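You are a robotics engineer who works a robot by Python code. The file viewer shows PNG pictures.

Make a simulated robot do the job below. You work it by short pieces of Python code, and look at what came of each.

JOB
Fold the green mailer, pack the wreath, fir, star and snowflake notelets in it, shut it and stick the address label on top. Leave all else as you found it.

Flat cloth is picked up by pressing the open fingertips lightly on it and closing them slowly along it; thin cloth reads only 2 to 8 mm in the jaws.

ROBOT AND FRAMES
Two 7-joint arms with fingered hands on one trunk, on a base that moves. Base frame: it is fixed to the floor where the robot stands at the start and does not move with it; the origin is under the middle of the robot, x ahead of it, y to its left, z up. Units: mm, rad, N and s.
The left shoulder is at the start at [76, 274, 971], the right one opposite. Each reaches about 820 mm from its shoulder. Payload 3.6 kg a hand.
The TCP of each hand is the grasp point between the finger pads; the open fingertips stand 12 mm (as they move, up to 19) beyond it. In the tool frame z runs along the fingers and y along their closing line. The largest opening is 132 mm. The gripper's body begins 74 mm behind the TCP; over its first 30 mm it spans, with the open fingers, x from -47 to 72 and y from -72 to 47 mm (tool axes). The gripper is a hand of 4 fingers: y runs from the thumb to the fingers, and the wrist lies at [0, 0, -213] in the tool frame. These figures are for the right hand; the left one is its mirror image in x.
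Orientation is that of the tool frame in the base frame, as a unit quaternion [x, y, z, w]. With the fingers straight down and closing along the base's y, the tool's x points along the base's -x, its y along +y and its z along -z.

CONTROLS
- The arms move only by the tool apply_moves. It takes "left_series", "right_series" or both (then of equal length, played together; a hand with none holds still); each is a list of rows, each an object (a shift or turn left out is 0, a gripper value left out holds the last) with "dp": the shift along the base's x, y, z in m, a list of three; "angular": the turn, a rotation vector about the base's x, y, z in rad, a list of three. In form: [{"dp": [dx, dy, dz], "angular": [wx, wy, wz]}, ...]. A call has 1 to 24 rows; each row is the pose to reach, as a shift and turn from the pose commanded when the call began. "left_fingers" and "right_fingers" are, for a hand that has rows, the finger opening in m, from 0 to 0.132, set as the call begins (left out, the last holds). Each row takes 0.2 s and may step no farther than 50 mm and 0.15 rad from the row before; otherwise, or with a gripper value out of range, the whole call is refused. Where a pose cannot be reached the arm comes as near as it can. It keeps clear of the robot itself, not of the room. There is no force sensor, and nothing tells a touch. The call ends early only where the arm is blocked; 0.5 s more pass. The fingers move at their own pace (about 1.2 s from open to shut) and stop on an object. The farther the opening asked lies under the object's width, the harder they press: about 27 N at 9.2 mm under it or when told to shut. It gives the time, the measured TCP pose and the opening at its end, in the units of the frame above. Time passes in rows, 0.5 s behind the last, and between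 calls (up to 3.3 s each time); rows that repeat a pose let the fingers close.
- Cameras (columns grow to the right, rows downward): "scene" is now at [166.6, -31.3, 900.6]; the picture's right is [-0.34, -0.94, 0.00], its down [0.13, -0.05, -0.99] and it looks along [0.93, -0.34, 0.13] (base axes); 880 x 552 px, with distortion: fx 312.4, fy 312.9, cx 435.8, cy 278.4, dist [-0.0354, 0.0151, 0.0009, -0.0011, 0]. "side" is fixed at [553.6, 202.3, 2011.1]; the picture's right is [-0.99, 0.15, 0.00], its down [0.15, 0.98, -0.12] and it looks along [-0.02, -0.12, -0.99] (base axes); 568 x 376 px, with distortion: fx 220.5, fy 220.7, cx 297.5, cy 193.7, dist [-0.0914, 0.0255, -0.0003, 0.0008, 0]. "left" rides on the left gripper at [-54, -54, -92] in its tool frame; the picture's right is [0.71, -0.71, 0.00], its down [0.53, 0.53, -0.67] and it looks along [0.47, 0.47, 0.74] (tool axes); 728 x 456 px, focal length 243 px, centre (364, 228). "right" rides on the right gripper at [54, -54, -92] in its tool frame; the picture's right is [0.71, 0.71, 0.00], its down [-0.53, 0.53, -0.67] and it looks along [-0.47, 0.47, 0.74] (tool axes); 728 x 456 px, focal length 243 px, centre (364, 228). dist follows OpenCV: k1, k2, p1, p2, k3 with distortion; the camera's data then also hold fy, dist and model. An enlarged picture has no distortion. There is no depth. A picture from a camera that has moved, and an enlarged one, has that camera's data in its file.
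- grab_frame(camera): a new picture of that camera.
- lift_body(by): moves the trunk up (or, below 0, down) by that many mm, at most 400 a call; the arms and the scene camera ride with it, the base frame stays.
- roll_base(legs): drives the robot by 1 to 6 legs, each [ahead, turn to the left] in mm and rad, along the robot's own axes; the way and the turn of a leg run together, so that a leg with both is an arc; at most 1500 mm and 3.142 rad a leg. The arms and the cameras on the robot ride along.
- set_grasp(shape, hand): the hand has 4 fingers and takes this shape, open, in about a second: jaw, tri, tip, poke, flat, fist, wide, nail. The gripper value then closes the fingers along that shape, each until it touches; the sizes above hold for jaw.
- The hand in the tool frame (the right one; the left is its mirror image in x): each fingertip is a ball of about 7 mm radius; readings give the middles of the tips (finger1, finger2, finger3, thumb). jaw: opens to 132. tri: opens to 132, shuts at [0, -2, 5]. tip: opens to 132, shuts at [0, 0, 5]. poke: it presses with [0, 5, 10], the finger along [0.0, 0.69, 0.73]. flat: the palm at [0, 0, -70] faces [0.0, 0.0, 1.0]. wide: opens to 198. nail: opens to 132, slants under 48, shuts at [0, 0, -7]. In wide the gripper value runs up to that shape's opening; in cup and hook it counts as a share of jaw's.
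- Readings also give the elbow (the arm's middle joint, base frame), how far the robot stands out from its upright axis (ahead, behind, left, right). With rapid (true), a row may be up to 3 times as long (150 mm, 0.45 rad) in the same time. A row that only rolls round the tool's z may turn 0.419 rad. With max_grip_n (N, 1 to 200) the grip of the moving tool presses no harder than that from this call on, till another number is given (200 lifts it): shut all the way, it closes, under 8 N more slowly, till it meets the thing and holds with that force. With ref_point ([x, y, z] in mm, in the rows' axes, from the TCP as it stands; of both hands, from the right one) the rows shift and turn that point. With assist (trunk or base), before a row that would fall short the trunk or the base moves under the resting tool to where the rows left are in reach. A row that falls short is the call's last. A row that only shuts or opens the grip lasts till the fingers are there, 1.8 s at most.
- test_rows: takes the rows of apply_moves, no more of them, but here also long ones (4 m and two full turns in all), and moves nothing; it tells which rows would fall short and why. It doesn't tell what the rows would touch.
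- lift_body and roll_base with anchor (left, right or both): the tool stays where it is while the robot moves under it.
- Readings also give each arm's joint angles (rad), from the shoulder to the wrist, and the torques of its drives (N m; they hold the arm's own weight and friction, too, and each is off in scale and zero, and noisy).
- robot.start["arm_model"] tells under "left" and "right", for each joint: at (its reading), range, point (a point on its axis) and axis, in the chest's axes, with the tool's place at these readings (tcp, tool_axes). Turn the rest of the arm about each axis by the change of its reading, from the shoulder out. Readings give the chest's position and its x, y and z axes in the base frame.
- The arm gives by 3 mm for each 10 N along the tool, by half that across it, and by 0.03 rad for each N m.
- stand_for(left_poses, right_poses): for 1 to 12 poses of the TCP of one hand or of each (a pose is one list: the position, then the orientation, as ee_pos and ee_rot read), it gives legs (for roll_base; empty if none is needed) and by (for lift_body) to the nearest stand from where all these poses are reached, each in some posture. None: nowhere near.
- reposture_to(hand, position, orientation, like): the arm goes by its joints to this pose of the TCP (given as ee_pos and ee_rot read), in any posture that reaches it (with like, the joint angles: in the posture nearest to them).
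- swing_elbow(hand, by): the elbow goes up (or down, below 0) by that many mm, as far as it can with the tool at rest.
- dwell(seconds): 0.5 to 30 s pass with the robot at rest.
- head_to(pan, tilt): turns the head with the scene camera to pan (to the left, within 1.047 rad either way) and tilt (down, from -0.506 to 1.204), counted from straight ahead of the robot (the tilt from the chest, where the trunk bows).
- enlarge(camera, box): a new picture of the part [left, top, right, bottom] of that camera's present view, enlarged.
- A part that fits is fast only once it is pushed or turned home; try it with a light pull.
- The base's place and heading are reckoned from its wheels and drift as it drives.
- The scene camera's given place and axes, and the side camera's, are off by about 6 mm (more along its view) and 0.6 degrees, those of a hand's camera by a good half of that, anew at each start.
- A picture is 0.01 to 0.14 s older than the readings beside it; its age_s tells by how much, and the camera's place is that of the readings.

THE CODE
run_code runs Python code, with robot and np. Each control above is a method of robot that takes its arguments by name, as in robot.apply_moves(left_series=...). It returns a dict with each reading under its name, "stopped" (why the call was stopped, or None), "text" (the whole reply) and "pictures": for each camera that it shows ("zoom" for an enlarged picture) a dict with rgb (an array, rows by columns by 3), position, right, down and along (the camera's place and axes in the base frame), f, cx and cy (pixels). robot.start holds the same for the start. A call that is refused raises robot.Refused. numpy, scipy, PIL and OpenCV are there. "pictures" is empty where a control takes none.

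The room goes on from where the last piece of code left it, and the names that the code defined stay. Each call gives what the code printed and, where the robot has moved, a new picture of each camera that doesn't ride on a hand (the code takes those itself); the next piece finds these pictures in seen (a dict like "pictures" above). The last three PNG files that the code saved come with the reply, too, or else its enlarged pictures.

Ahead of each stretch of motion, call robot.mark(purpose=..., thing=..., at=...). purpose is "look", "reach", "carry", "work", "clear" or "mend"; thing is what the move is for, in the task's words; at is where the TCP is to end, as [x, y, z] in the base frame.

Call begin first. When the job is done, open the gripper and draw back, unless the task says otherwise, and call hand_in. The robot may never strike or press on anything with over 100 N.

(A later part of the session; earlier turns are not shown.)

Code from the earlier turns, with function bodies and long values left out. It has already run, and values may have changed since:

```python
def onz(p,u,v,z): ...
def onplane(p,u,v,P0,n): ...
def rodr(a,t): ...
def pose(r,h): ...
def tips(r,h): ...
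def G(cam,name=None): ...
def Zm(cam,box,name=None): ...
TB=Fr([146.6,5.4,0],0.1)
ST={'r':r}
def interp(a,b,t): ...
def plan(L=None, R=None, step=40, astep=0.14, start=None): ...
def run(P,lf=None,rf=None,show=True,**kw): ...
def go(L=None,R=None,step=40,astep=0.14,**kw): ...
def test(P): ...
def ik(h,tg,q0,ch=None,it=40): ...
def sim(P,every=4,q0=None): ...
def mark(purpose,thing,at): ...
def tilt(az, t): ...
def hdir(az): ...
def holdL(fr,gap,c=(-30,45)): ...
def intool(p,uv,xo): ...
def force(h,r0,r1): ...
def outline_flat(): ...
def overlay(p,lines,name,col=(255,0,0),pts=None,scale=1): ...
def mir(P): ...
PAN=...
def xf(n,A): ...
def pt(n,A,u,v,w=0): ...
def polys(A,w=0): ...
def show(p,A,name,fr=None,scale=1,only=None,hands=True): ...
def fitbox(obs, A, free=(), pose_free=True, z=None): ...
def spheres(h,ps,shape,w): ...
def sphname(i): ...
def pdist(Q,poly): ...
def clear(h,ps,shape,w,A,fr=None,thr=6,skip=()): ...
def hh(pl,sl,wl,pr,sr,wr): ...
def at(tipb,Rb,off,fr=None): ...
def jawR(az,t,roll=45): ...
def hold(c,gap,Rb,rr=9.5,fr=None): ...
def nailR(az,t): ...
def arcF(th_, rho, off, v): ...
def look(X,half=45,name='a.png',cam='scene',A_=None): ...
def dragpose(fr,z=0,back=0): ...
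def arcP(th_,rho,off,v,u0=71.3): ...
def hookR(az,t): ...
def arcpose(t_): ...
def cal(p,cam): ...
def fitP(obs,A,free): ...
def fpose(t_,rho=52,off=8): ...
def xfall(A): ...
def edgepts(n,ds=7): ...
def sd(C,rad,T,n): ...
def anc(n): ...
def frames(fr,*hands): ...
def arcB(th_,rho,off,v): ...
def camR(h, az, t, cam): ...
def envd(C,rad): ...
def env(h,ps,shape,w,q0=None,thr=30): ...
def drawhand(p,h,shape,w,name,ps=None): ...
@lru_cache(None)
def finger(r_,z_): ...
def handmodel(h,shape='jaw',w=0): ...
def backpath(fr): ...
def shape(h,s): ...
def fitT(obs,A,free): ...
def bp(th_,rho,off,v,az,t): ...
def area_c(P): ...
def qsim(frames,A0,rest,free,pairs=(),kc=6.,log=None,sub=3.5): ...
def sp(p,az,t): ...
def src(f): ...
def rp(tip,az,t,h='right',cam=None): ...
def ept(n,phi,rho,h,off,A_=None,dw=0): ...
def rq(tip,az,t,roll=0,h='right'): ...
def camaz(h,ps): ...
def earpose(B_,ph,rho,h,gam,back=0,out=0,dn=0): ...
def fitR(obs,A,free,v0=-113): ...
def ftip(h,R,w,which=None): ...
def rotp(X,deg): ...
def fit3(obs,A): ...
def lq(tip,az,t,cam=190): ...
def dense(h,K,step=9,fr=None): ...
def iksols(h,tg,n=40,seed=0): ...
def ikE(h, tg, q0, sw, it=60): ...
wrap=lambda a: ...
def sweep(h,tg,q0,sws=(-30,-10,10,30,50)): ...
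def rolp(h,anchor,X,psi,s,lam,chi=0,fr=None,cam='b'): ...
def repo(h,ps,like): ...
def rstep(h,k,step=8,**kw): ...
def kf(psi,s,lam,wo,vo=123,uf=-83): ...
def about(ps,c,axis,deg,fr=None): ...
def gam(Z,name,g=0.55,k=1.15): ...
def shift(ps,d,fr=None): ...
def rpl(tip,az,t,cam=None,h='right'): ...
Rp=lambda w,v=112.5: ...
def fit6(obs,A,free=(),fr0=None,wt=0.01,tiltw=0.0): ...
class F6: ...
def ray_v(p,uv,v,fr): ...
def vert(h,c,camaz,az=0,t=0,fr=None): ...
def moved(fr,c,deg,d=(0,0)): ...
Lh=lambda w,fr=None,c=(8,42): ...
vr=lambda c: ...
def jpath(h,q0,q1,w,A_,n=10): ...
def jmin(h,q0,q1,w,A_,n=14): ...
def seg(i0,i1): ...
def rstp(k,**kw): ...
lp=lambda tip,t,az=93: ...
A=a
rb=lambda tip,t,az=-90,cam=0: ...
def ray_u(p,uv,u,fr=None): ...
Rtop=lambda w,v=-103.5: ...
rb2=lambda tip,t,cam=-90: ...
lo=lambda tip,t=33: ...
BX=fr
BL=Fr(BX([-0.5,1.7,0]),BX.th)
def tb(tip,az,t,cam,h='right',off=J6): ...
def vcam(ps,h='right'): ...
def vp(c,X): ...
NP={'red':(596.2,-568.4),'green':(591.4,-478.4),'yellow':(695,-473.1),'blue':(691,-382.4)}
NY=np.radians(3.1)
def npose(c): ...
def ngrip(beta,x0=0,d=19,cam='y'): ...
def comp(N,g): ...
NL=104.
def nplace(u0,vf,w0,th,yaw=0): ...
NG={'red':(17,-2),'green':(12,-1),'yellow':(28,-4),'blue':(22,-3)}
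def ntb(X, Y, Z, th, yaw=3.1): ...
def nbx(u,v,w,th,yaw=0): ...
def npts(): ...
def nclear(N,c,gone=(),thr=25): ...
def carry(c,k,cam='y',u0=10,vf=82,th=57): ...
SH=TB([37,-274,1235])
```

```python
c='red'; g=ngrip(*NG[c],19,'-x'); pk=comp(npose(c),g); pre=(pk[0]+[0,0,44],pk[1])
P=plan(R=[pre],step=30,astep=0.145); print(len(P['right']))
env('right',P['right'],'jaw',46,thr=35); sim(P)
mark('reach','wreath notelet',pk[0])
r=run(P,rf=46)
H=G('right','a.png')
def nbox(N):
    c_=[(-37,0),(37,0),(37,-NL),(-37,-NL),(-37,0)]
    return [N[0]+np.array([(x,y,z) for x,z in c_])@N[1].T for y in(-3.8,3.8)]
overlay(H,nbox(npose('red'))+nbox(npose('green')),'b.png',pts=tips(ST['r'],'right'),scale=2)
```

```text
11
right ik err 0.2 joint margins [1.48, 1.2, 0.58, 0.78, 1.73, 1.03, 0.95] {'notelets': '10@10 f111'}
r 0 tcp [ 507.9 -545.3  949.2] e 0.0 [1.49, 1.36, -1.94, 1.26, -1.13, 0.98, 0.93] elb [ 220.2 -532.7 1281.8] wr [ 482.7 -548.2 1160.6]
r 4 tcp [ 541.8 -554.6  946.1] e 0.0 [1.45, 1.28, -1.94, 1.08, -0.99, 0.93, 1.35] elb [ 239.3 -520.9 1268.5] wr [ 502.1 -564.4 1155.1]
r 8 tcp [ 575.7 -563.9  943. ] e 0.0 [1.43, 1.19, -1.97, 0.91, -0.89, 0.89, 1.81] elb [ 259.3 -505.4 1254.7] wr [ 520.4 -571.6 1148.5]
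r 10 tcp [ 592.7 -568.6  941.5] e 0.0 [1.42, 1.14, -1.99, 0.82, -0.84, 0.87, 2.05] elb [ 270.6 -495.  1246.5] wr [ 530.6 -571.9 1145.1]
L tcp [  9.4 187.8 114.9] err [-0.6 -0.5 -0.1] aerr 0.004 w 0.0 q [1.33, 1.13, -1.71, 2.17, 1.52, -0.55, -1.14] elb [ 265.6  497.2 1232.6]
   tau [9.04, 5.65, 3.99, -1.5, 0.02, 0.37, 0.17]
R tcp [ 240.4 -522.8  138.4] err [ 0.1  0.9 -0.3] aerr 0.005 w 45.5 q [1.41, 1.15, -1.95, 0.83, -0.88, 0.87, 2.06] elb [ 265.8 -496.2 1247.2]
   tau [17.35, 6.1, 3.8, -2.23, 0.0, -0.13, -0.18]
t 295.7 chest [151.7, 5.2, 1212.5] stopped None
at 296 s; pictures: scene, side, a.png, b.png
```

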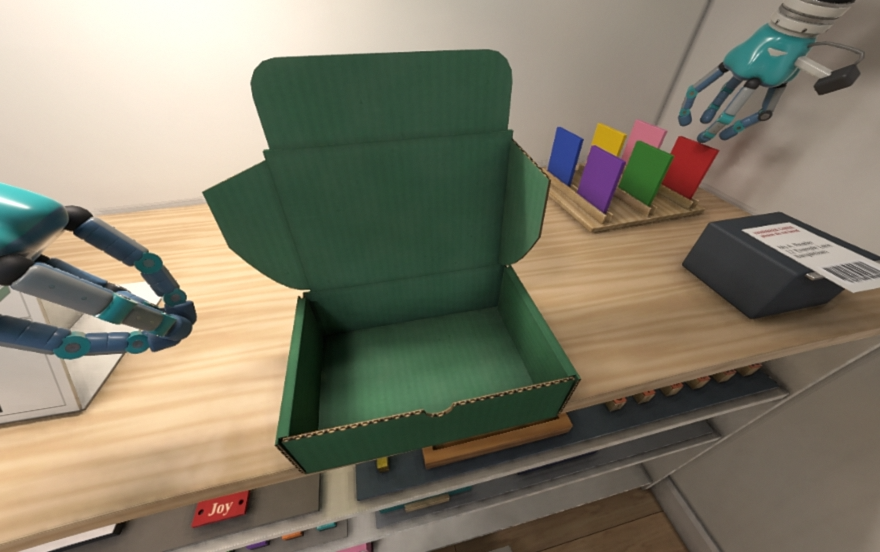

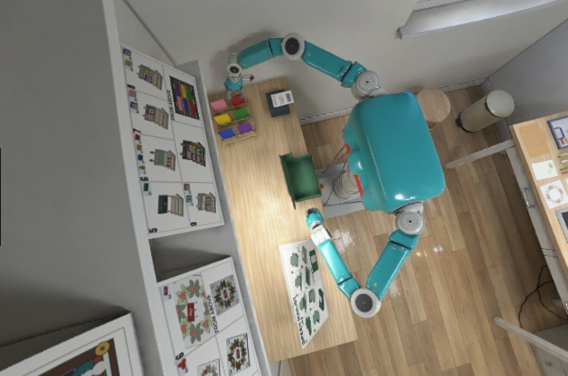

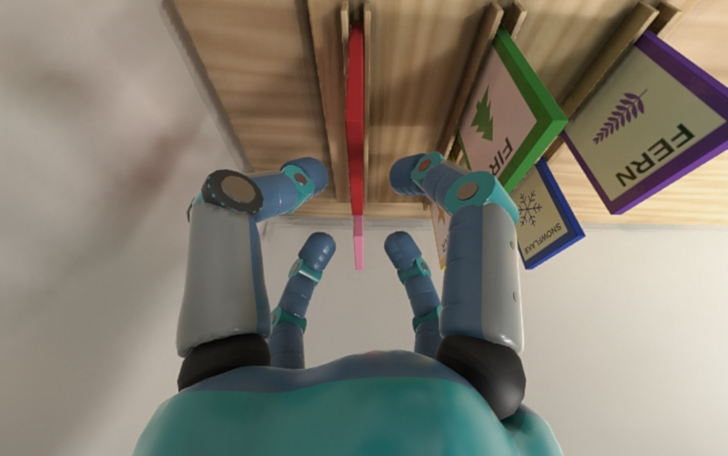

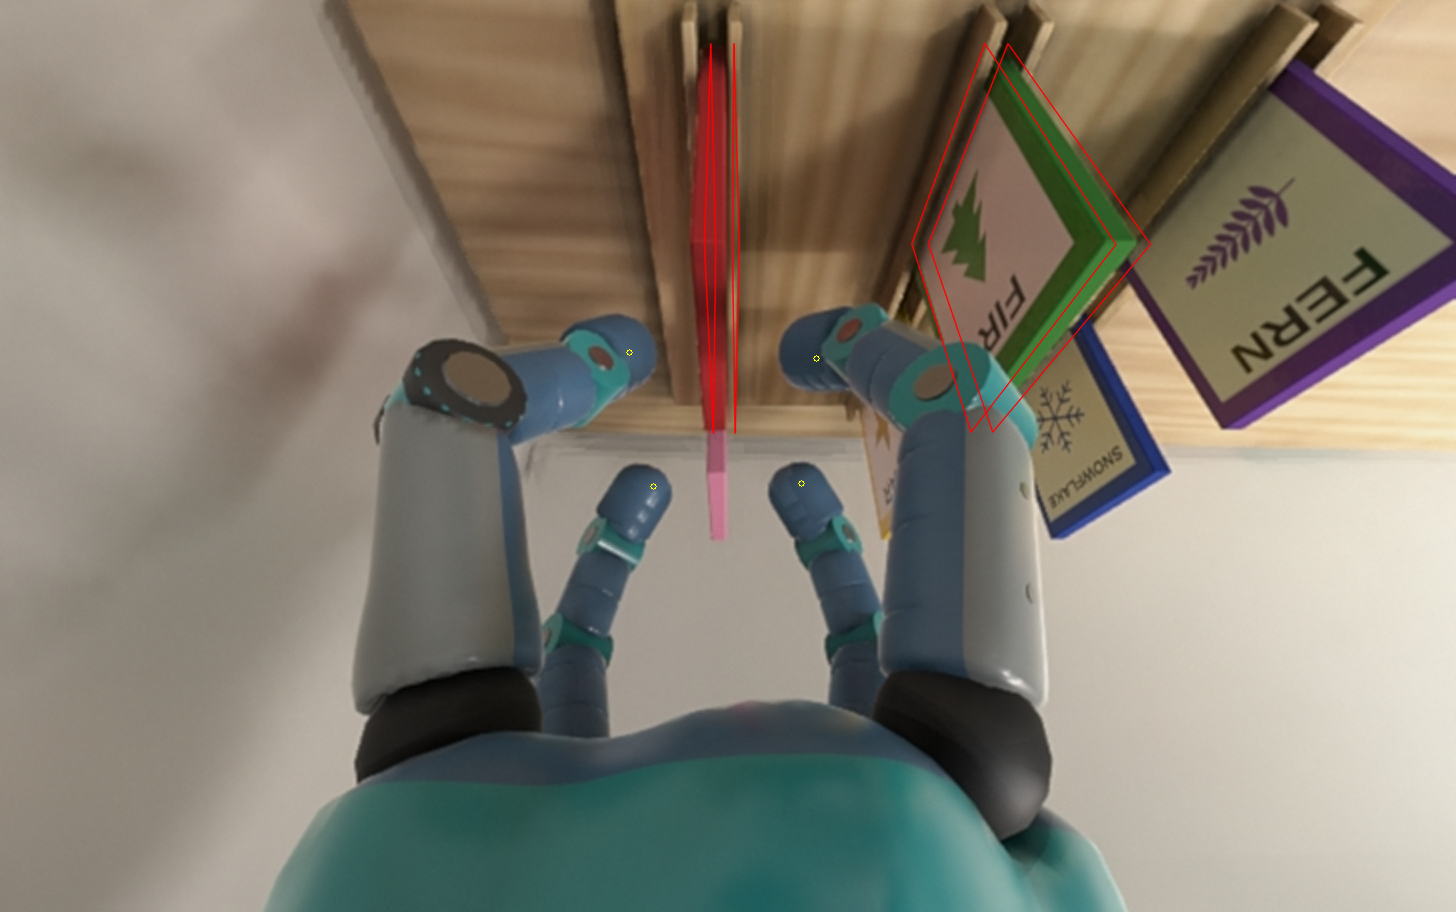

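```python
pk=(pk[0]+TB.R@[0,-0.8,-0.5],pk[1])
mark('reach','wreath notelet',pk[0])
r=go(R=[pk],step=15,show=False)
r=run({'right':[pk]},rf=0,max_grip_n=12)
print(np.round(r['right_fingertips'],1).tolist())
H=G('right','a.png'); Zm('scene',[640,60,840,240],'b.png');
```

```text
L tcp [  9.6 187.8 114.8] err [-0.4 -0.5 -0.2] aerr 0.005 w 0.0 q [1.33, 1.13, -1.71, 2.17, 1.52, -0.55, -1.14] elb [ 265.6  497.2 1232.6]
   tau [9.07, 5.67, 4.14, -1.34, -0.02, 0.36, 0.21]
R tcp [ 241.4 -524.2   92.8] err [ 1.1  0.3 -1.4] aerr 0.005 w 12.2 q [1.3, 1.07, -1.91, 0.72, -0.84, 0.83, 2.0] elb [ 276.6 -485.9 1213.8]
   tau [16.9, 6.25, 3.26, -2.64, 0.06, -0.05, -0.06]
t 298.5 chest [151.9, 5.2, 1212.5] stopped None
[[15.1, -0.8, 6.2], [-0.2, 14.0, 5.2], [-13.3, -0.3, 6.3], [0.6, -13.6, 4.7]]
at 298 s; pictures: scene, side, a.png, b.png
```

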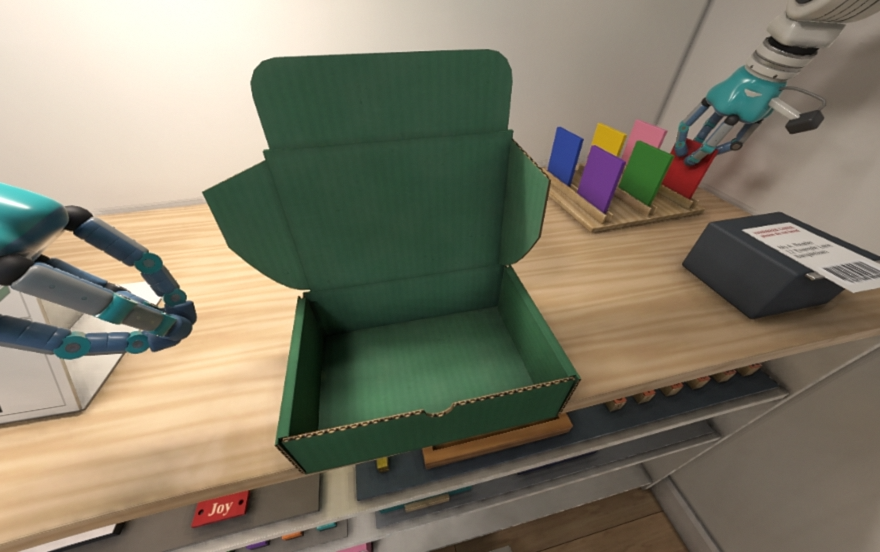

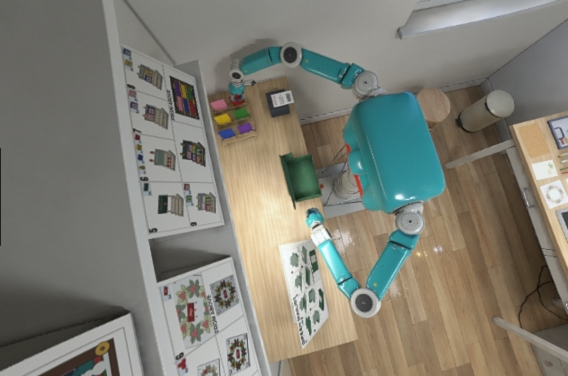

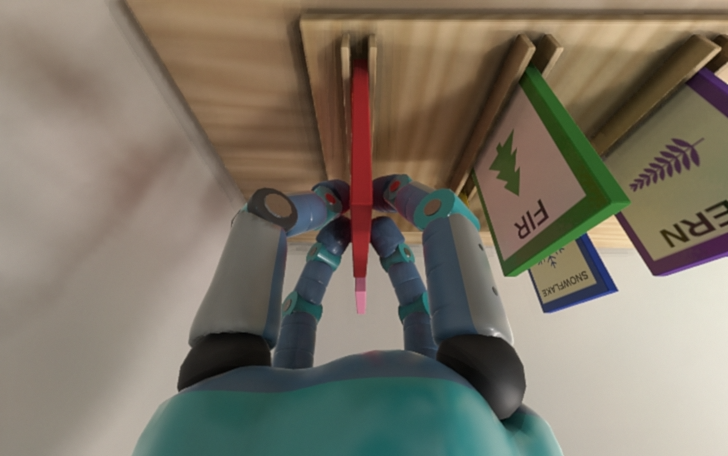

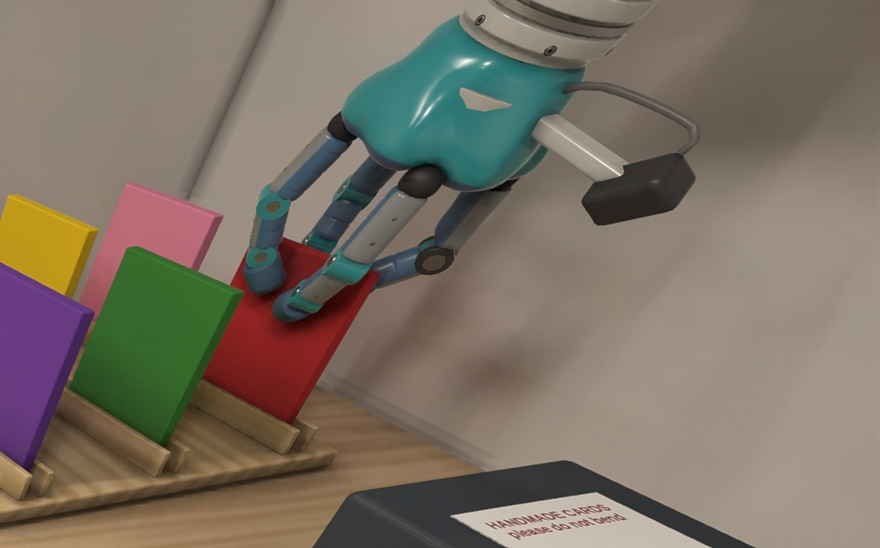

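```python
def carry(c,k,cam='-x',u0=10,vf=82,th=57):
    g=ngrip(NG[c][0],NG[c][1],19.5,cam); X,Y=NP[c]; w0=1+7.6*k
    Ns=[ntb(X,Y-0.8,911.5+32,0)]
    if c=='red': Ns+=[ntb(X-50,Y,995,2),ntb(X-125,Y+55,1012,22),ntb(385,-350,968,56,0)]
    if c=='green': Ns+=[ntb(X-45,Y-2,975,0),ntb(X-112,Y+10,995,22),ntb(385,-345,965,56,0)]
    if c=='yellow': Ns+=[ntb(X-70,Y-4,970,0),ntb(X-200,Y+5,995,20),ntb(390,-345,965,56,-5)]
    if c=='blue': Ns+=[ntb(X-15,Y+45,962,4),ntb(X-170,Y+55,975,25),ntb(390,-315,955,58,-3)]
    Np=nplace(u0,vf,w0,th); yw=-max(0,NG[c][0]-12)*0.7
    Ns+=[nbx(-24,-225,132,72,yw),nbx(-22,-75,124,72,yw),shift(nplace(u0,vf,w0,62,yw/2),[-9,-8,38]),shift(Np,[0,0,10])]
    return g,Ns,Np
def chk(c,g,Ns,gone,N0=None):
    PN=plan(R=Ns,step=15,astep=0.1,start={'right':N0 or npose(c)})['right']; ps=[comp(N,g) for N in PN]
    env('right',ps,'jaw',17,thr=35)
    for i,(N,p_) in enumerate(zip(PN,ps)):
        a=[s for s in nclear(N,c,gone,thr=20) if not(i<6 and 'rack' in s)]; b=clear('right',p_,'jaw',17,A,thr=12)
        if a or b: print('   ',i,TB.inv(N[0]),a,b)
g,Ns,Np=carry('red',0); chk('red',g,Ns,[])
W=[comp(N,g) for N in Ns]
P=plan(R=W,step=[14,30,42,45,45,40,30,16],astep=0.14); print(len(P['right'])); test(P)
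```

```text
right ik err 0.2 joint margins [1.42, 0.86, 0.56, 0.28, 1.89, 1.13, 0.82] {'notelets': '-8@0 f19', 'wallR': '35@34 arm3'}
26
every row is in reach
right fingertips at the last pose, as now bent (base frame): [[489.0, 15.0, 870.0], [509.0, 11.0, 873.0], [510.0, 2.0, 856.0], [492.0, 3.0, 854.0]]
at 298 s; pictures: scene, side
```

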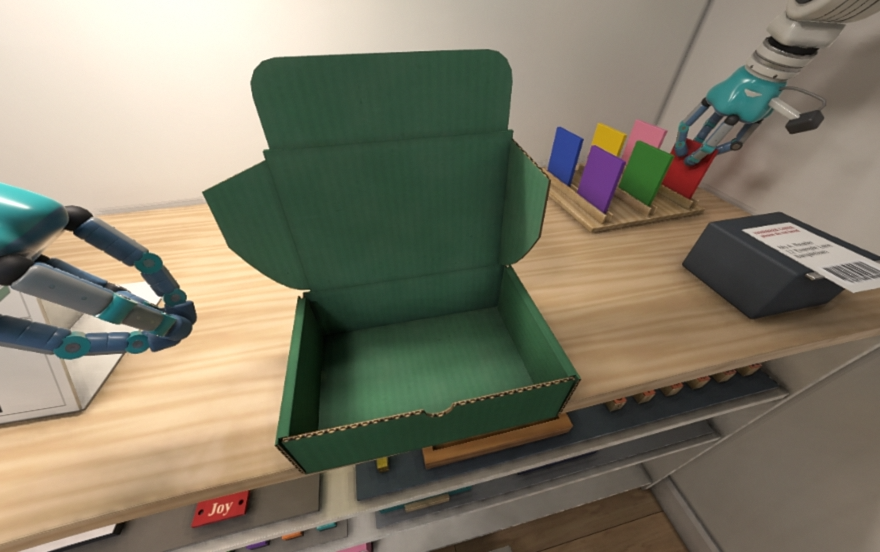

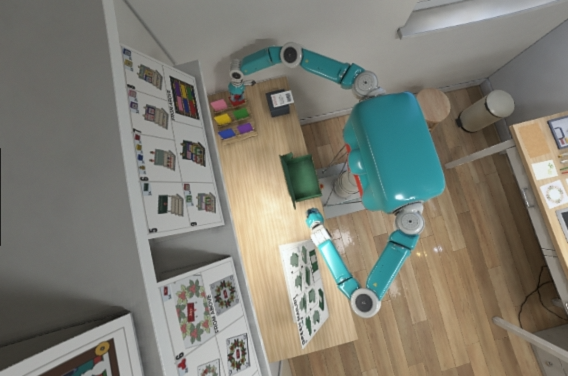

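```python
mark('carry','wreath notelet',comp(Np,g)[0])
r=go(R=W[:5],step=[14,30,42,45,45],astep=0.14)
def Nhand(g,r=None):
    p,R=pose(r or ST['r'],'right'); Rn=R@g[1].T; return p-Rn@g[0],Rn
S=G('scene'); H=G('right','a.png'); Z=Zm('scene',[400,120,800,370]); overlay(Z,nbox(Nhand(g)),'b.png',col=(255,255,0),pts=tips(r,'right'))
print(np.round(r['right_fingertips'],1).tolist())
```

```text
L tcp [  9.4 187.9 114.9] err [-0.6 -0.4 -0.1] aerr 0.004 w 0.0 q [1.33, 1.13, -1.71, 2.16, 1.52, -0.55, -1.14] elb [ 268.1  500.6 1233.2]
   tau [9.17, 5.66, 3.91, -1.56, -0.03, 0.36, 0.2]
R tcp [ -26.7 -209.6  125.5] err [ 0.4 -0.3 -2. ] aerr 0.003 w 11.0 q [0.77, 1.56, -1.68, 2.09, 0.55, 0.58, 1.01] elb [ 125.3 -584.6 1214.9]
   tau [6.67, 8.46, 4.57, 1.25, 0.29, 0.5, -0.09]
t 302.5 chest [152.6, 6.0, 1214.9] stopped None
[[10.7, 0.6, 3.6], [-0.2, 10.0, 4.6], [-11.9, 0.2, 3.9], [-0.1, -10.7, 4.8]]
at 302 s; pictures: scene, side, a.png, b.png
```

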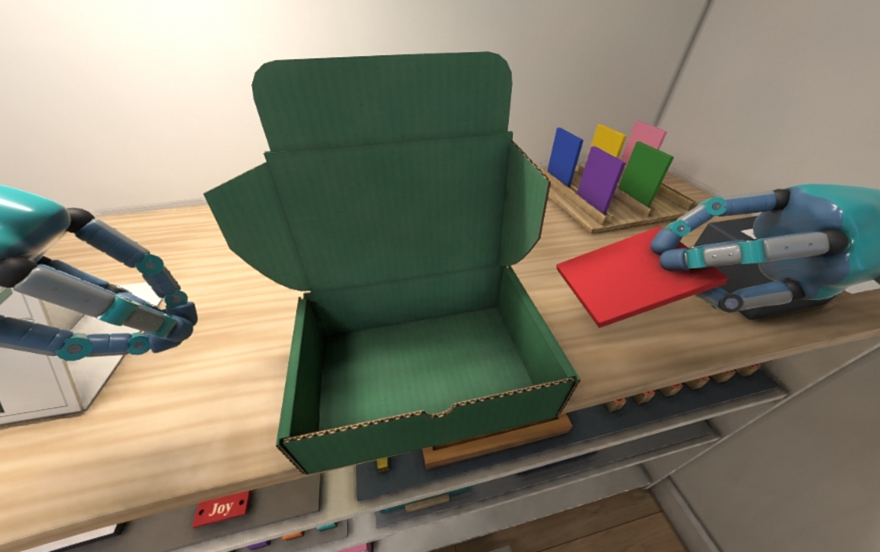

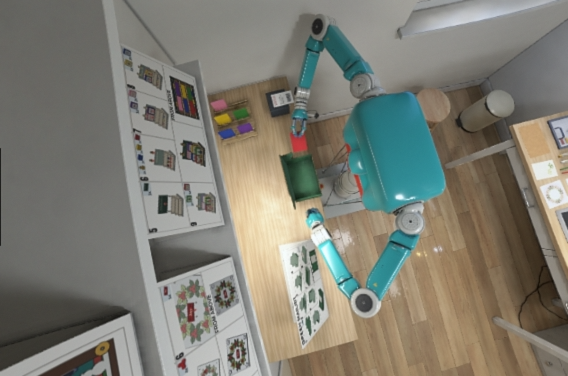

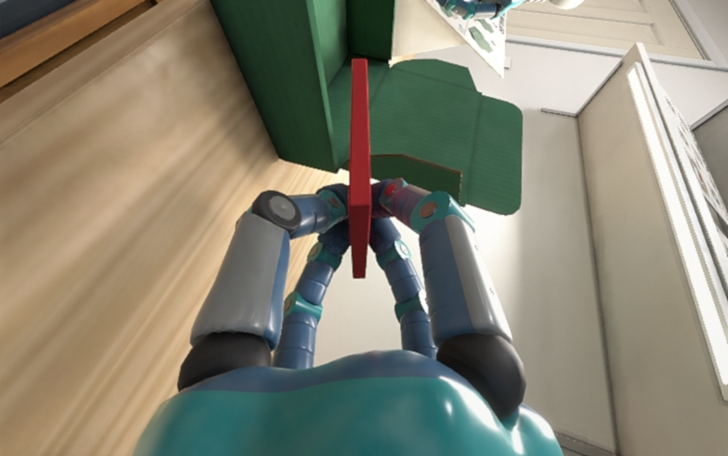

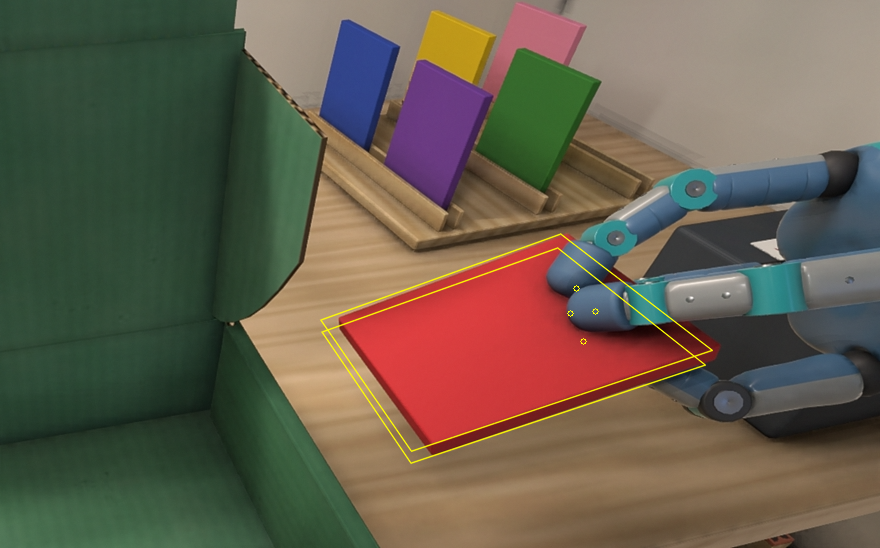

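```python
N=Nhand(g)
for uv in [(340,318),(428,443),(719,346),(568,234)]:
    print((onplane(Z,*uv,N[0]+N[1]@[0,3.8,0],N[1][:,1])-N[0])@N[1])
# release clearance for full opening
Np=nplace(10,82+6,1,57); ps=comp(Np,g)
for dz,w in [(0,17),(0,60),(0,90),(4,110),(9,128)]:
    p_=shift(ps,[0,0,dz]); C,rad=spheres('right',p_,'jaw',w); print(dz,w,BL.inv(C[[11,23,35,47]]).round().tolist(),clear('right',p_,'jaw',w,A,thr=8))
```

```text
[ 34.    3.8 -96.6]
[-36.2   3.8 -97.4]
[-36.5   3.8   2.8]
[35.3  3.8  2. ]
0 17 [[-2.0, 28.0, 57.0], [18.0, 22.0, 61.0], [18.0, 11.0, 43.0], [-2.0, 16.0, 40.0]] []
0 60 [[-17.0, 40.0, 68.0], [33.0, 27.0, 76.0], [33.0, -1.0, 33.0], [-17.0, 11.0, 24.0]] []
0 90 [[-27.0, 48.0, 75.0], [43.0, 30.0, 87.0], [43.0, -10.0, 25.0], [-27.0, 8.0, 14.0]] ['base:th11 6']
4 110 [[-34.0, 54.0, 84.0], [50.0, 32.0, 98.0], [50.0, -15.0, 25.0], [-34.0, 6.0, 11.0]] ['base:th11 3', 'table:th11 6']
9 128 [[-40.0, 59.0, 93.0], [56.0, 34.0, 109.0], [56.0, -20.0, 25.0], [-40.0, 4.0, 9.0]] ['base:th11 2', 'table:th11 5']
at 302 s; pictures: none, as the robot has not moved
```

```python
NL=98.
g,Ns,Np=carry('red',0,u0=9,vf=82,th=55); Np=shift(Np,[0,0,-0.3]); W=[comp(N,g) for N in Ns]; pp=comp(Np,g)
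chk('red',g,Ns[5:]+[Np],[],N0=Ns[4])
rel=[shift(pp,[0,0,d]) for d in (0,0,1,4,8,11)]
for p_,w in zip(rel,[20,45,70,92,115,132]): print(w,clear('right',p_,'jaw',w,A,thr=8))
mark('carry','wreath notelet',pp[0])
r=go(R=W[5:]+[pp],step=[42,32,16,5],astep=0.14)
Z=Zm('scene',[260,200,620,480],'a.png'); H=G('right','b.png')
```

```text
right ik err 0.2 joint margins [1.52, 1.03, 0.91, 0.28, 1.95, 1.44, 2.03] {'table': '31@19 th9'}
20 []
45 []
70 []
92 []
115 ['base:th11 5', 'table:th11 8']
132 ['base:th11 2', 'table:th11 5']
L tcp [  9.2 187.8 115. ] err [-0.8 -0.4 -0. ] aerr 0.004 w 0.0 q [1.33, 1.14, -1.71, 2.17, 1.52, -0.55, -1.14] elb [ 266.4  498.3 1232.5]
   tau [8.65, 5.38, 4.03, -1.56, -0.02, 0.37, 0.2]
R tcp [ 5.8 16.9 53.2] err [ 0.9 -0.6  1.5] aerr 0.003 w 11.0 q [0.45, 0.74, -1.07, 2.05, 0.74, -0.57, 0.57] elb [ 172.2 -462.8  999.3]
   tau [8.87, 3.86, 4.38, 2.82, 0.12, 0.41, -0.1]
t 305.2 chest [152.2, 4.6, 1212.9] stopped None
at 305 s; pictures: scene, side, a.png, b.png
```

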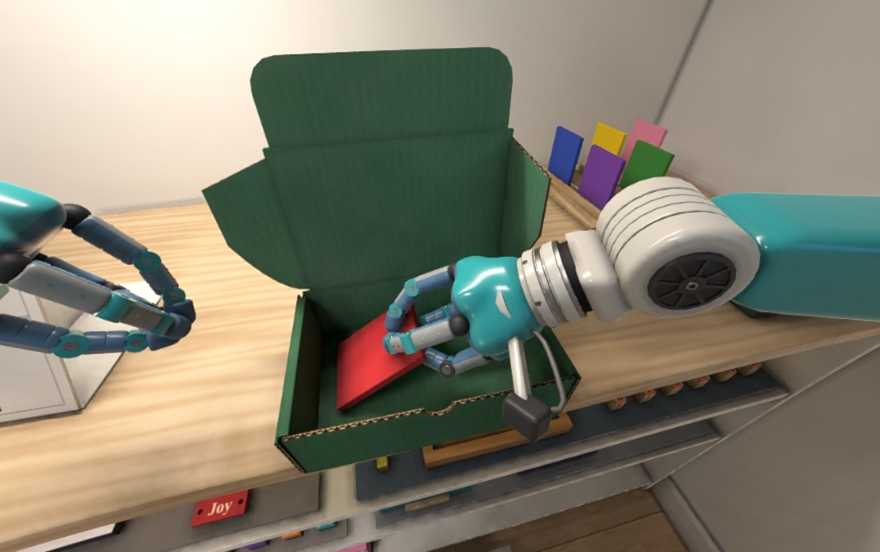

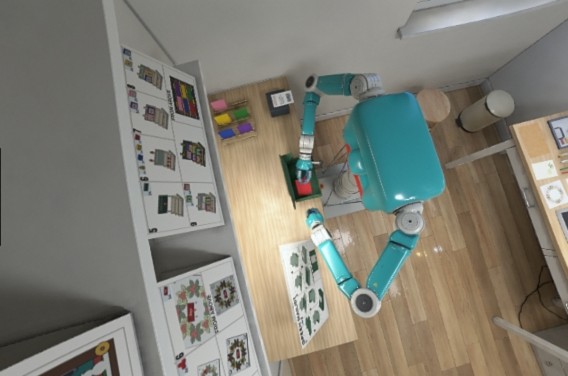

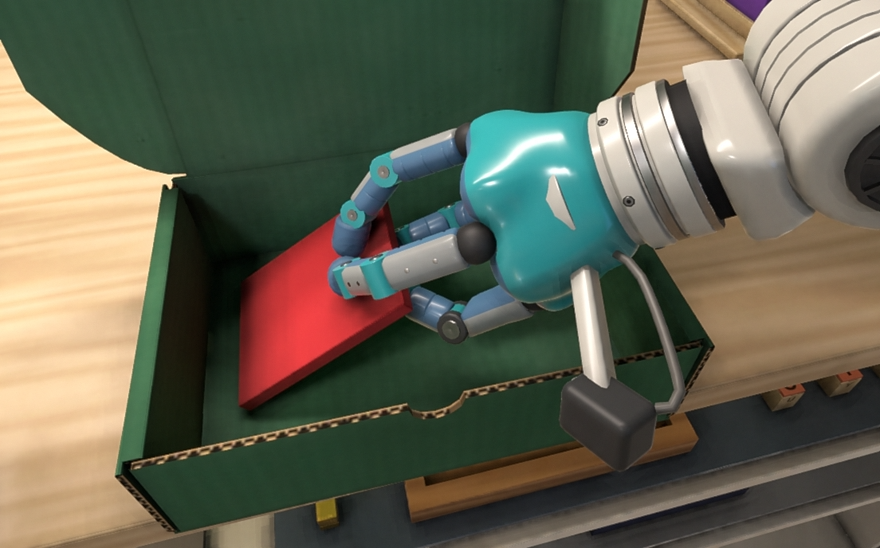

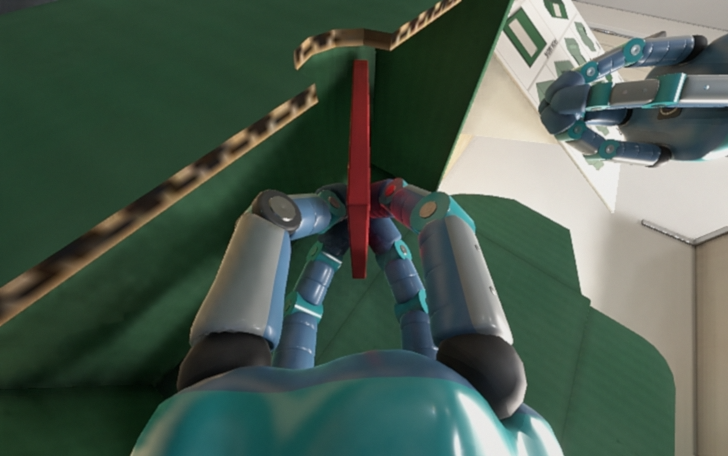

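```python
mark('clear','wreath notelet',shift(pp,[0,0,10])[0])
r=run({'right':[shift(pp,[0,0,d]) for d in (-2,-2,0,3,7,10)]},rf=130)
print(BL.inv(tips(r,'right')))
Z=Zm('scene',[260,200,620,480],'a.png'); H=G('right','b.png')
```

```text
L tcp [  9.3 187.8 114.9] err [-0.7 -0.4 -0.1] aerr 0.004 w 0.0 q [1.33, 1.14, -1.71, 2.17, 1.52, -0.55, -1.14] elb [ 266.4  498.3 1232.5]
   tau [9.04, 5.62, 4.07, -1.48, -0.04, 0.38, 0.19]
R tcp [ 6.6 17.8 61.7] err [1.7 0.3 0. ] aerr 0.006 w 122.8 q [0.46, 0.74, -1.05, 2.08, 0.74, -0.6, 0.59] elb [ 173.3 -461.4 1004.7]
   tau [10.21, 3.55, 4.79, 2.7, 0.0, 0.52, -0.1]
t 306.9 chest [152.2, 4.7, 1212.8] stopped None
[[-39.8  61.3  92. ]
 [ 56.8  37.8 107.6]
 [ 57.3 -20.7  25.4]
 [-38.3   4.1  10.7]]
at 307 s; pictures: scene, side, a.png, b.png
```

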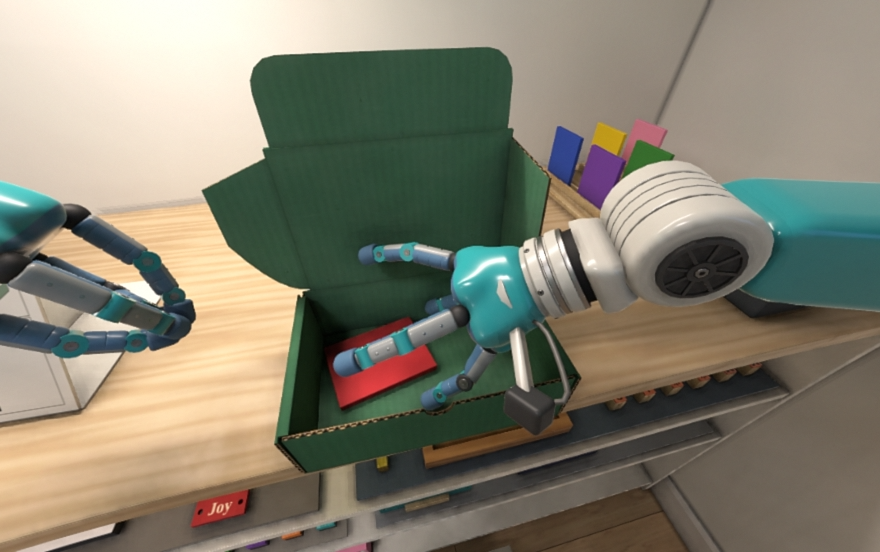

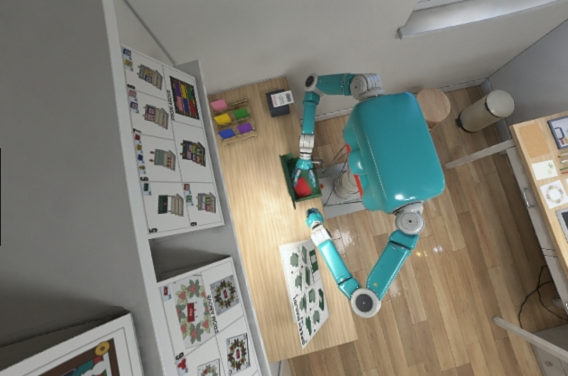

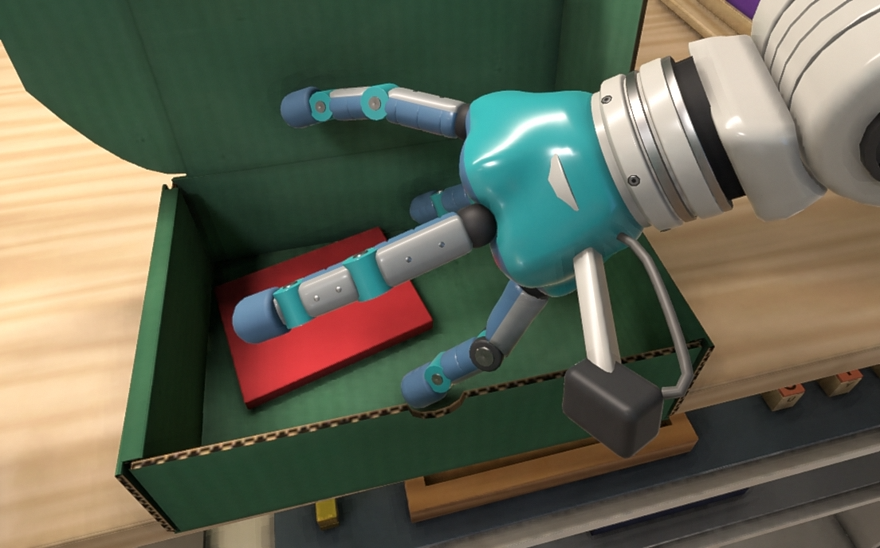

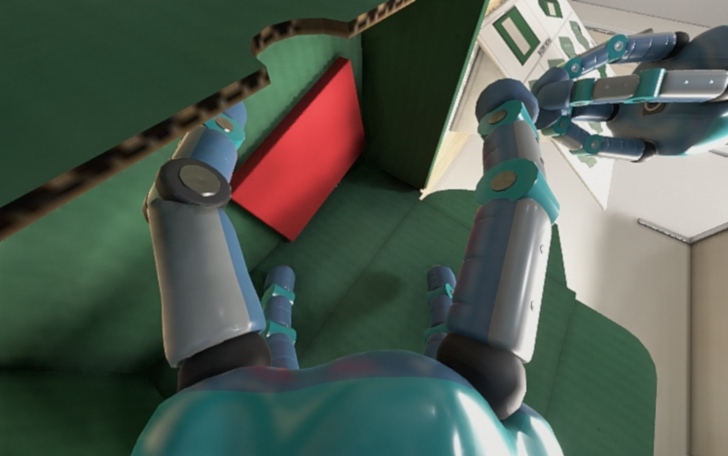

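```python
for uv in [(217,287),(381,228),(432,322),(248,403)]: print(BX.inv(onz(Z,*uv,802.8+7)))
def back(c,pp,dz=10):
    g=ngrip(*NG[c],19.5,'-x'); pk=comp(npose(c),g); pk=(pk[0]+TB.R@[0,-0.8,0],pk[1]); pre=(pk[0]+[0,0,44],pk[1])
    W=[shift(pp,[-2,-8,45]),shift(pp,[-22,-55,80]),shift(pp,[-32,-190,85])]
    mid=interp(W[-1],pre,0.5); W+=[(mid[0]+TB.R@[-45,-15,35],mid[1]),pre]
    return g,pk,pre,W
g,pk,pre,W=back('green',pp)
P=plan(R=W,step=[20,35,48,48,40],astep=0.145); n=len(P['right']); print(n)
ws=[max(46,130-20*i) for i in range(n)]
env('right',P['right'],'jaw',ws,thr=35)
for i,(p_,w) in enumerate(zip(P['right'],ws)):
    b=clear('right',p_,'jaw',w,A,thr=14)
    if b: print(i,w,b)
test(P)
```

```text
[44.9 98.8  7. ]
[66.1  2.8  7. ]
[ -4.6 -12.3   7. ]
[-26.9  82.5   7. ]
17
right ik err 0.1 joint margins [1.59, 0.9, 1.41, 0.15, 0.82, 0.8, 2.35] {'notelets': '11@16 f111', 'wallR': '30@7 arm3', 'table': '22@0 th11'}
0 130 ['F:th5 14', 'B:f311 12']
every row is in reach
right fingertips at the last pose, as now bent (base frame): [[725.0, -370.0, 926.0], [824.0, -354.0, 947.0], [840.0, -455.0, 946.0], [742.0, -469.0, 925.0]]
at 307 s; pictures: scene, side
```

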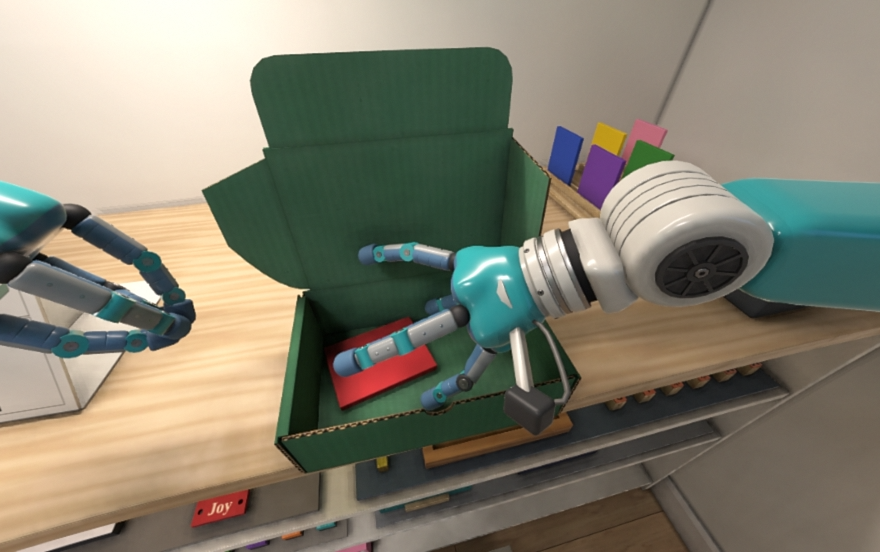

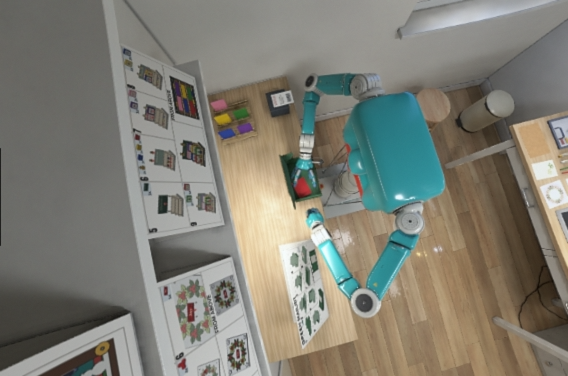

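```python
NG['green']=(8,-1)
g,pk,pre,W=back('green',pp)
P=plan(R=W,step=[20,35,48,48,40],astep=0.145); n=len(P['right'])
env('right',P['right'],'jaw',ws,thr=35)
mark('reach','fir notelet',pk[0])
r=run(P,rf=46)
H=G('right'); overlay(H,nbox(npose('green')),'a.png',pts=tips(ST['r'],'right'),scale=1.5)
```

```text
right ik err 0.1 joint margins [1.59, 0.92, 1.39, 0.15, 0.82, 0.72, 2.3] {'notelets': '13@16 f111', 'wallR': '30@7 arm3', 'table': '22@0 th11'}
L tcp [  9.7 188.  114.9] err [-0.3 -0.3 -0.1] aerr 0.005 w 0.0 q [1.34, 1.14, -1.71, 2.17, 1.53, -0.55, -1.14] elb [ 264.3  499.1 1232. ]
   tau [8.71, 5.2, 3.98, -1.72, 0.01, 0.39, 0.19]
R tcp [ 239.1 -434.2  138.1] err [ 0.4  0.2 -0.2] aerr 0.007 w 46.6 q [1.12, 1.04, -1.06, 0.96, 1.48, -1.34, -0.7] elb [ 272.9 -491.9 1185.5]
   tau [17.5, 7.84, 5.71, 0.22, -0.09, 0.17, -0.06]
t 311.2 chest [153.4, 4.9, 1211.2] stopped None
at 311 s; pictures: scene, side, a.png
```

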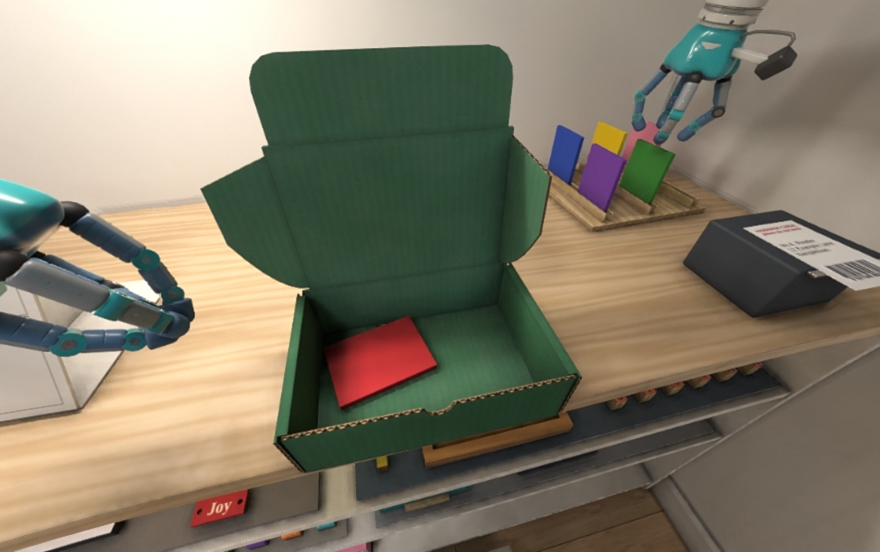

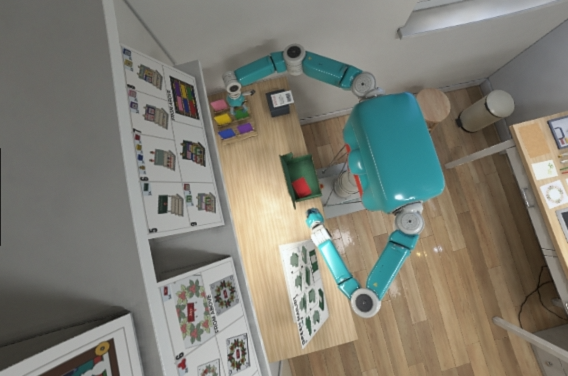

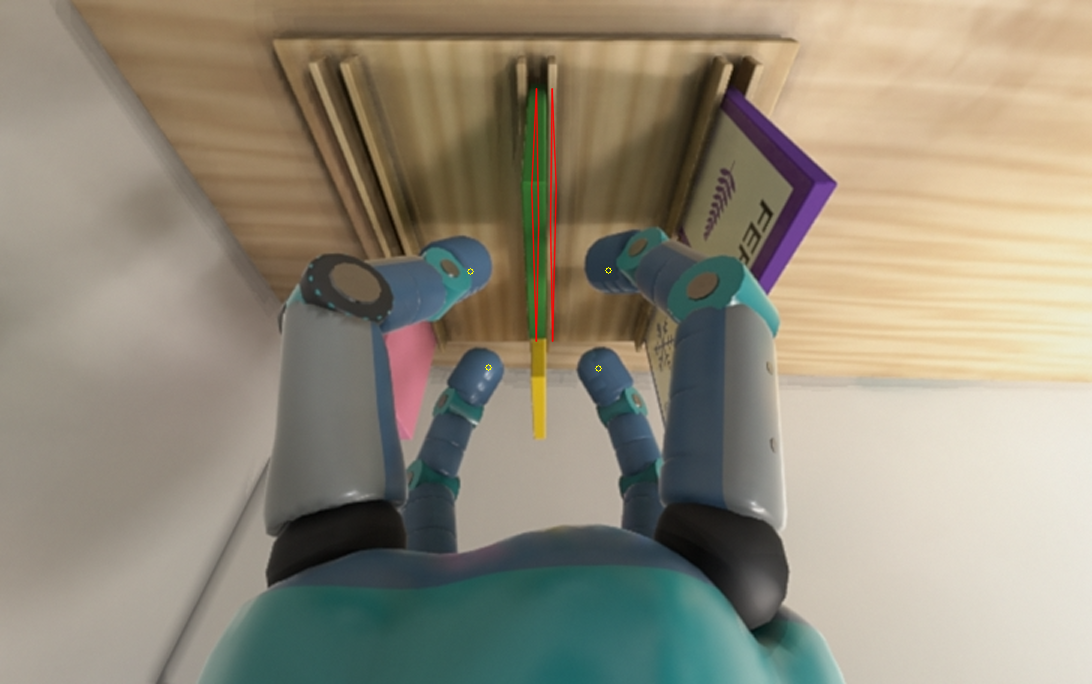

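```python
pk=(pk[0]+TB.R@[0,-0.4,1.0],pk[1])
r=go(R=[pk],step=15,show=False)
r=run({'right':[pk]},rf=0,max_grip_n=12)
print(np.round(r['right_fingertips'],1).tolist())
H=G('right','a.png')
g,Ns,Np=carry('green',1,u0=10,vf=76,th=57); Np=shift(Np,[0,0,-1]); W=[comp(N,g) for N in Ns]; pp=comp(Np,g)
chk('green',g,Ns+[Np],['red'])
P=plan(R=W+[pp],step=[14,30,42,45,45,42,32,16,5],astep=0.14); print(len(P['right'])); test(P)
for d,w in zip((-1,-1,0,2,4,6),[20,45,70,92,115,130]): print(w,clear('right',shift(pp,[0,0,d]),'jaw',w,A,thr=10),BL.inv(spheres('right',shift(pp,[0,0,d]),'jaw',w)[0][[35,47]]).round().tolist())
```

```text
L tcp [  9.6 187.8 114.8] err [-0.4 -0.5 -0.2] aerr 0.005 w 0.0 q [1.34, 1.14, -1.71, 2.17, 1.53, -0.55, -1.14] elb [ 264.3  499.1 1232. ]
   tau [8.95, 5.6, 3.98, -1.39, -0.04, 0.35, 0.2]
R tcp [ 238.8 -434.7   94. ] err [ 0.1  0.  -1.3] aerr 0.007 w 9.9 q [1.06, 0.98, -1.07, 0.9, 1.46, -1.27, -0.74] elb [ 274.4 -483.2 1163.1]
   tau [17.49, 7.52, 5.57, -0.2, -0.01, 0.12, -0.14]
t 314.2 chest [153.3, 4.7, 1211.2] stopped None
[[12.7, -0.3, 4.0], [-0.6, 12.2, 5.8], [-10.9, 0.4, 4.7], [-0.5, -9.5, 5.1]]
right ik err 0.1 joint margins [1.23, 1.06, 0.6, 0.4, 0.24, 0.66, 1.9] {'notelets': '-8@0 f19', 'wallR': '30@23 arm3'}
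28
every row is in reach
right fingertips at the last pose, as now bent (base frame): [[491.0, 10.0, 864.0], [509.0, 11.0, 864.0], [509.0, 2.0, 851.0], [494.0, 2.0, 850.0]]
20 [] [[21.0, 4.0, 44.0], [-3.0, 7.0, 42.0]]
45 [] [[29.0, -1.0, 37.0], [-11.0, 3.0, 34.0]]
70 [] [[38.0, -7.0, 31.0], [-20.0, -0.0, 27.0]]
92 [] [[46.0, -12.0, 27.0], [-28.0, -4.0, 22.0]]
115 ['base:th11 9'] [[54.0, -18.0, 23.0], [-36.0, -7.0, 16.0]]
130 ['base:th11 6', 'B:f311 6', 'table:th11 9'] [[59.0, -21.0, 21.0], [-41.0, -9.0, 13.0]]
at 314 s; pictures: scene, side, a.png
```

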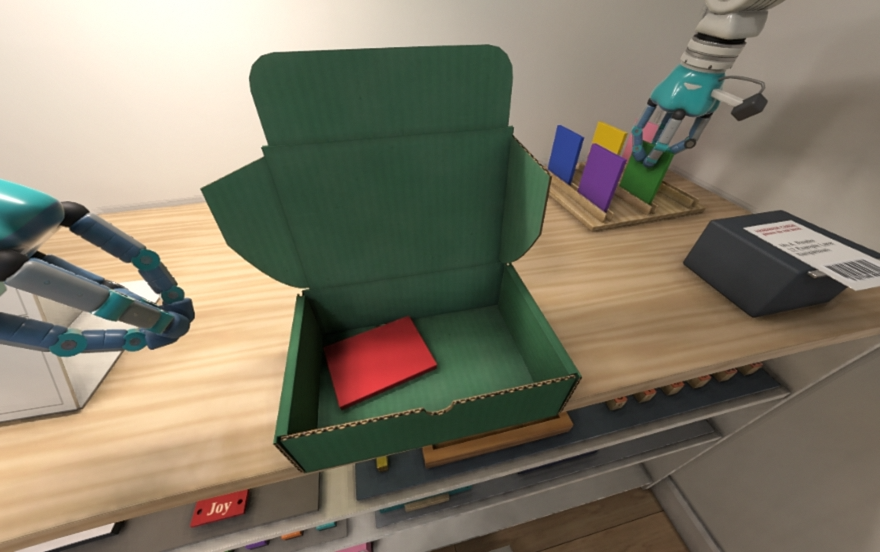

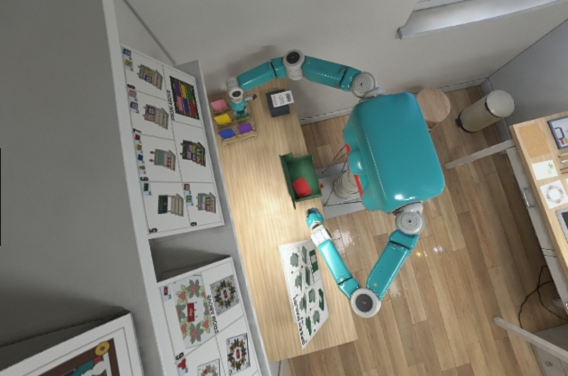

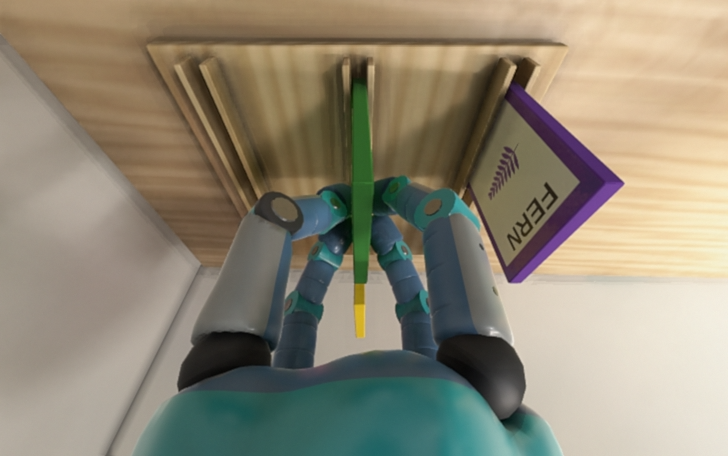

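```python
mark('carry','fir notelet',pp[0])
r=run(P)
Z=Zm('scene',[260,200,620,480],'a.png'); H=G('right','b.png')
```

```text
L tcp [  9.3 187.8 115. ] err [-0.7 -0.4 -0. ] aerr 0.004 w 0.0 q [1.33, 1.14, -1.71, 2.17, 1.53, -0.55, -1.14] elb [ 266.4  497.2 1231.4]
   tau [8.93, 5.34, 4.07, -1.45, -0.05, 0.35, 0.23]
R tcp [ 7.7  8.7 55.8] err [-0.1 -0.9 -0.5] aerr 0.003 w 9.3 q [0.78, 0.87, -1.38, 1.97, 1.18, -0.3, 0.41] elb [ 237.4 -477.6 1073.2]
   tau [11.39, 4.73, 5.26, 1.81, -0.03, 0.4, -0.06]
t 320.8 chest [151.8, 5.6, 1211.2] stopped None
at 321 s; pictures: scene, side, a.png, b.png
```

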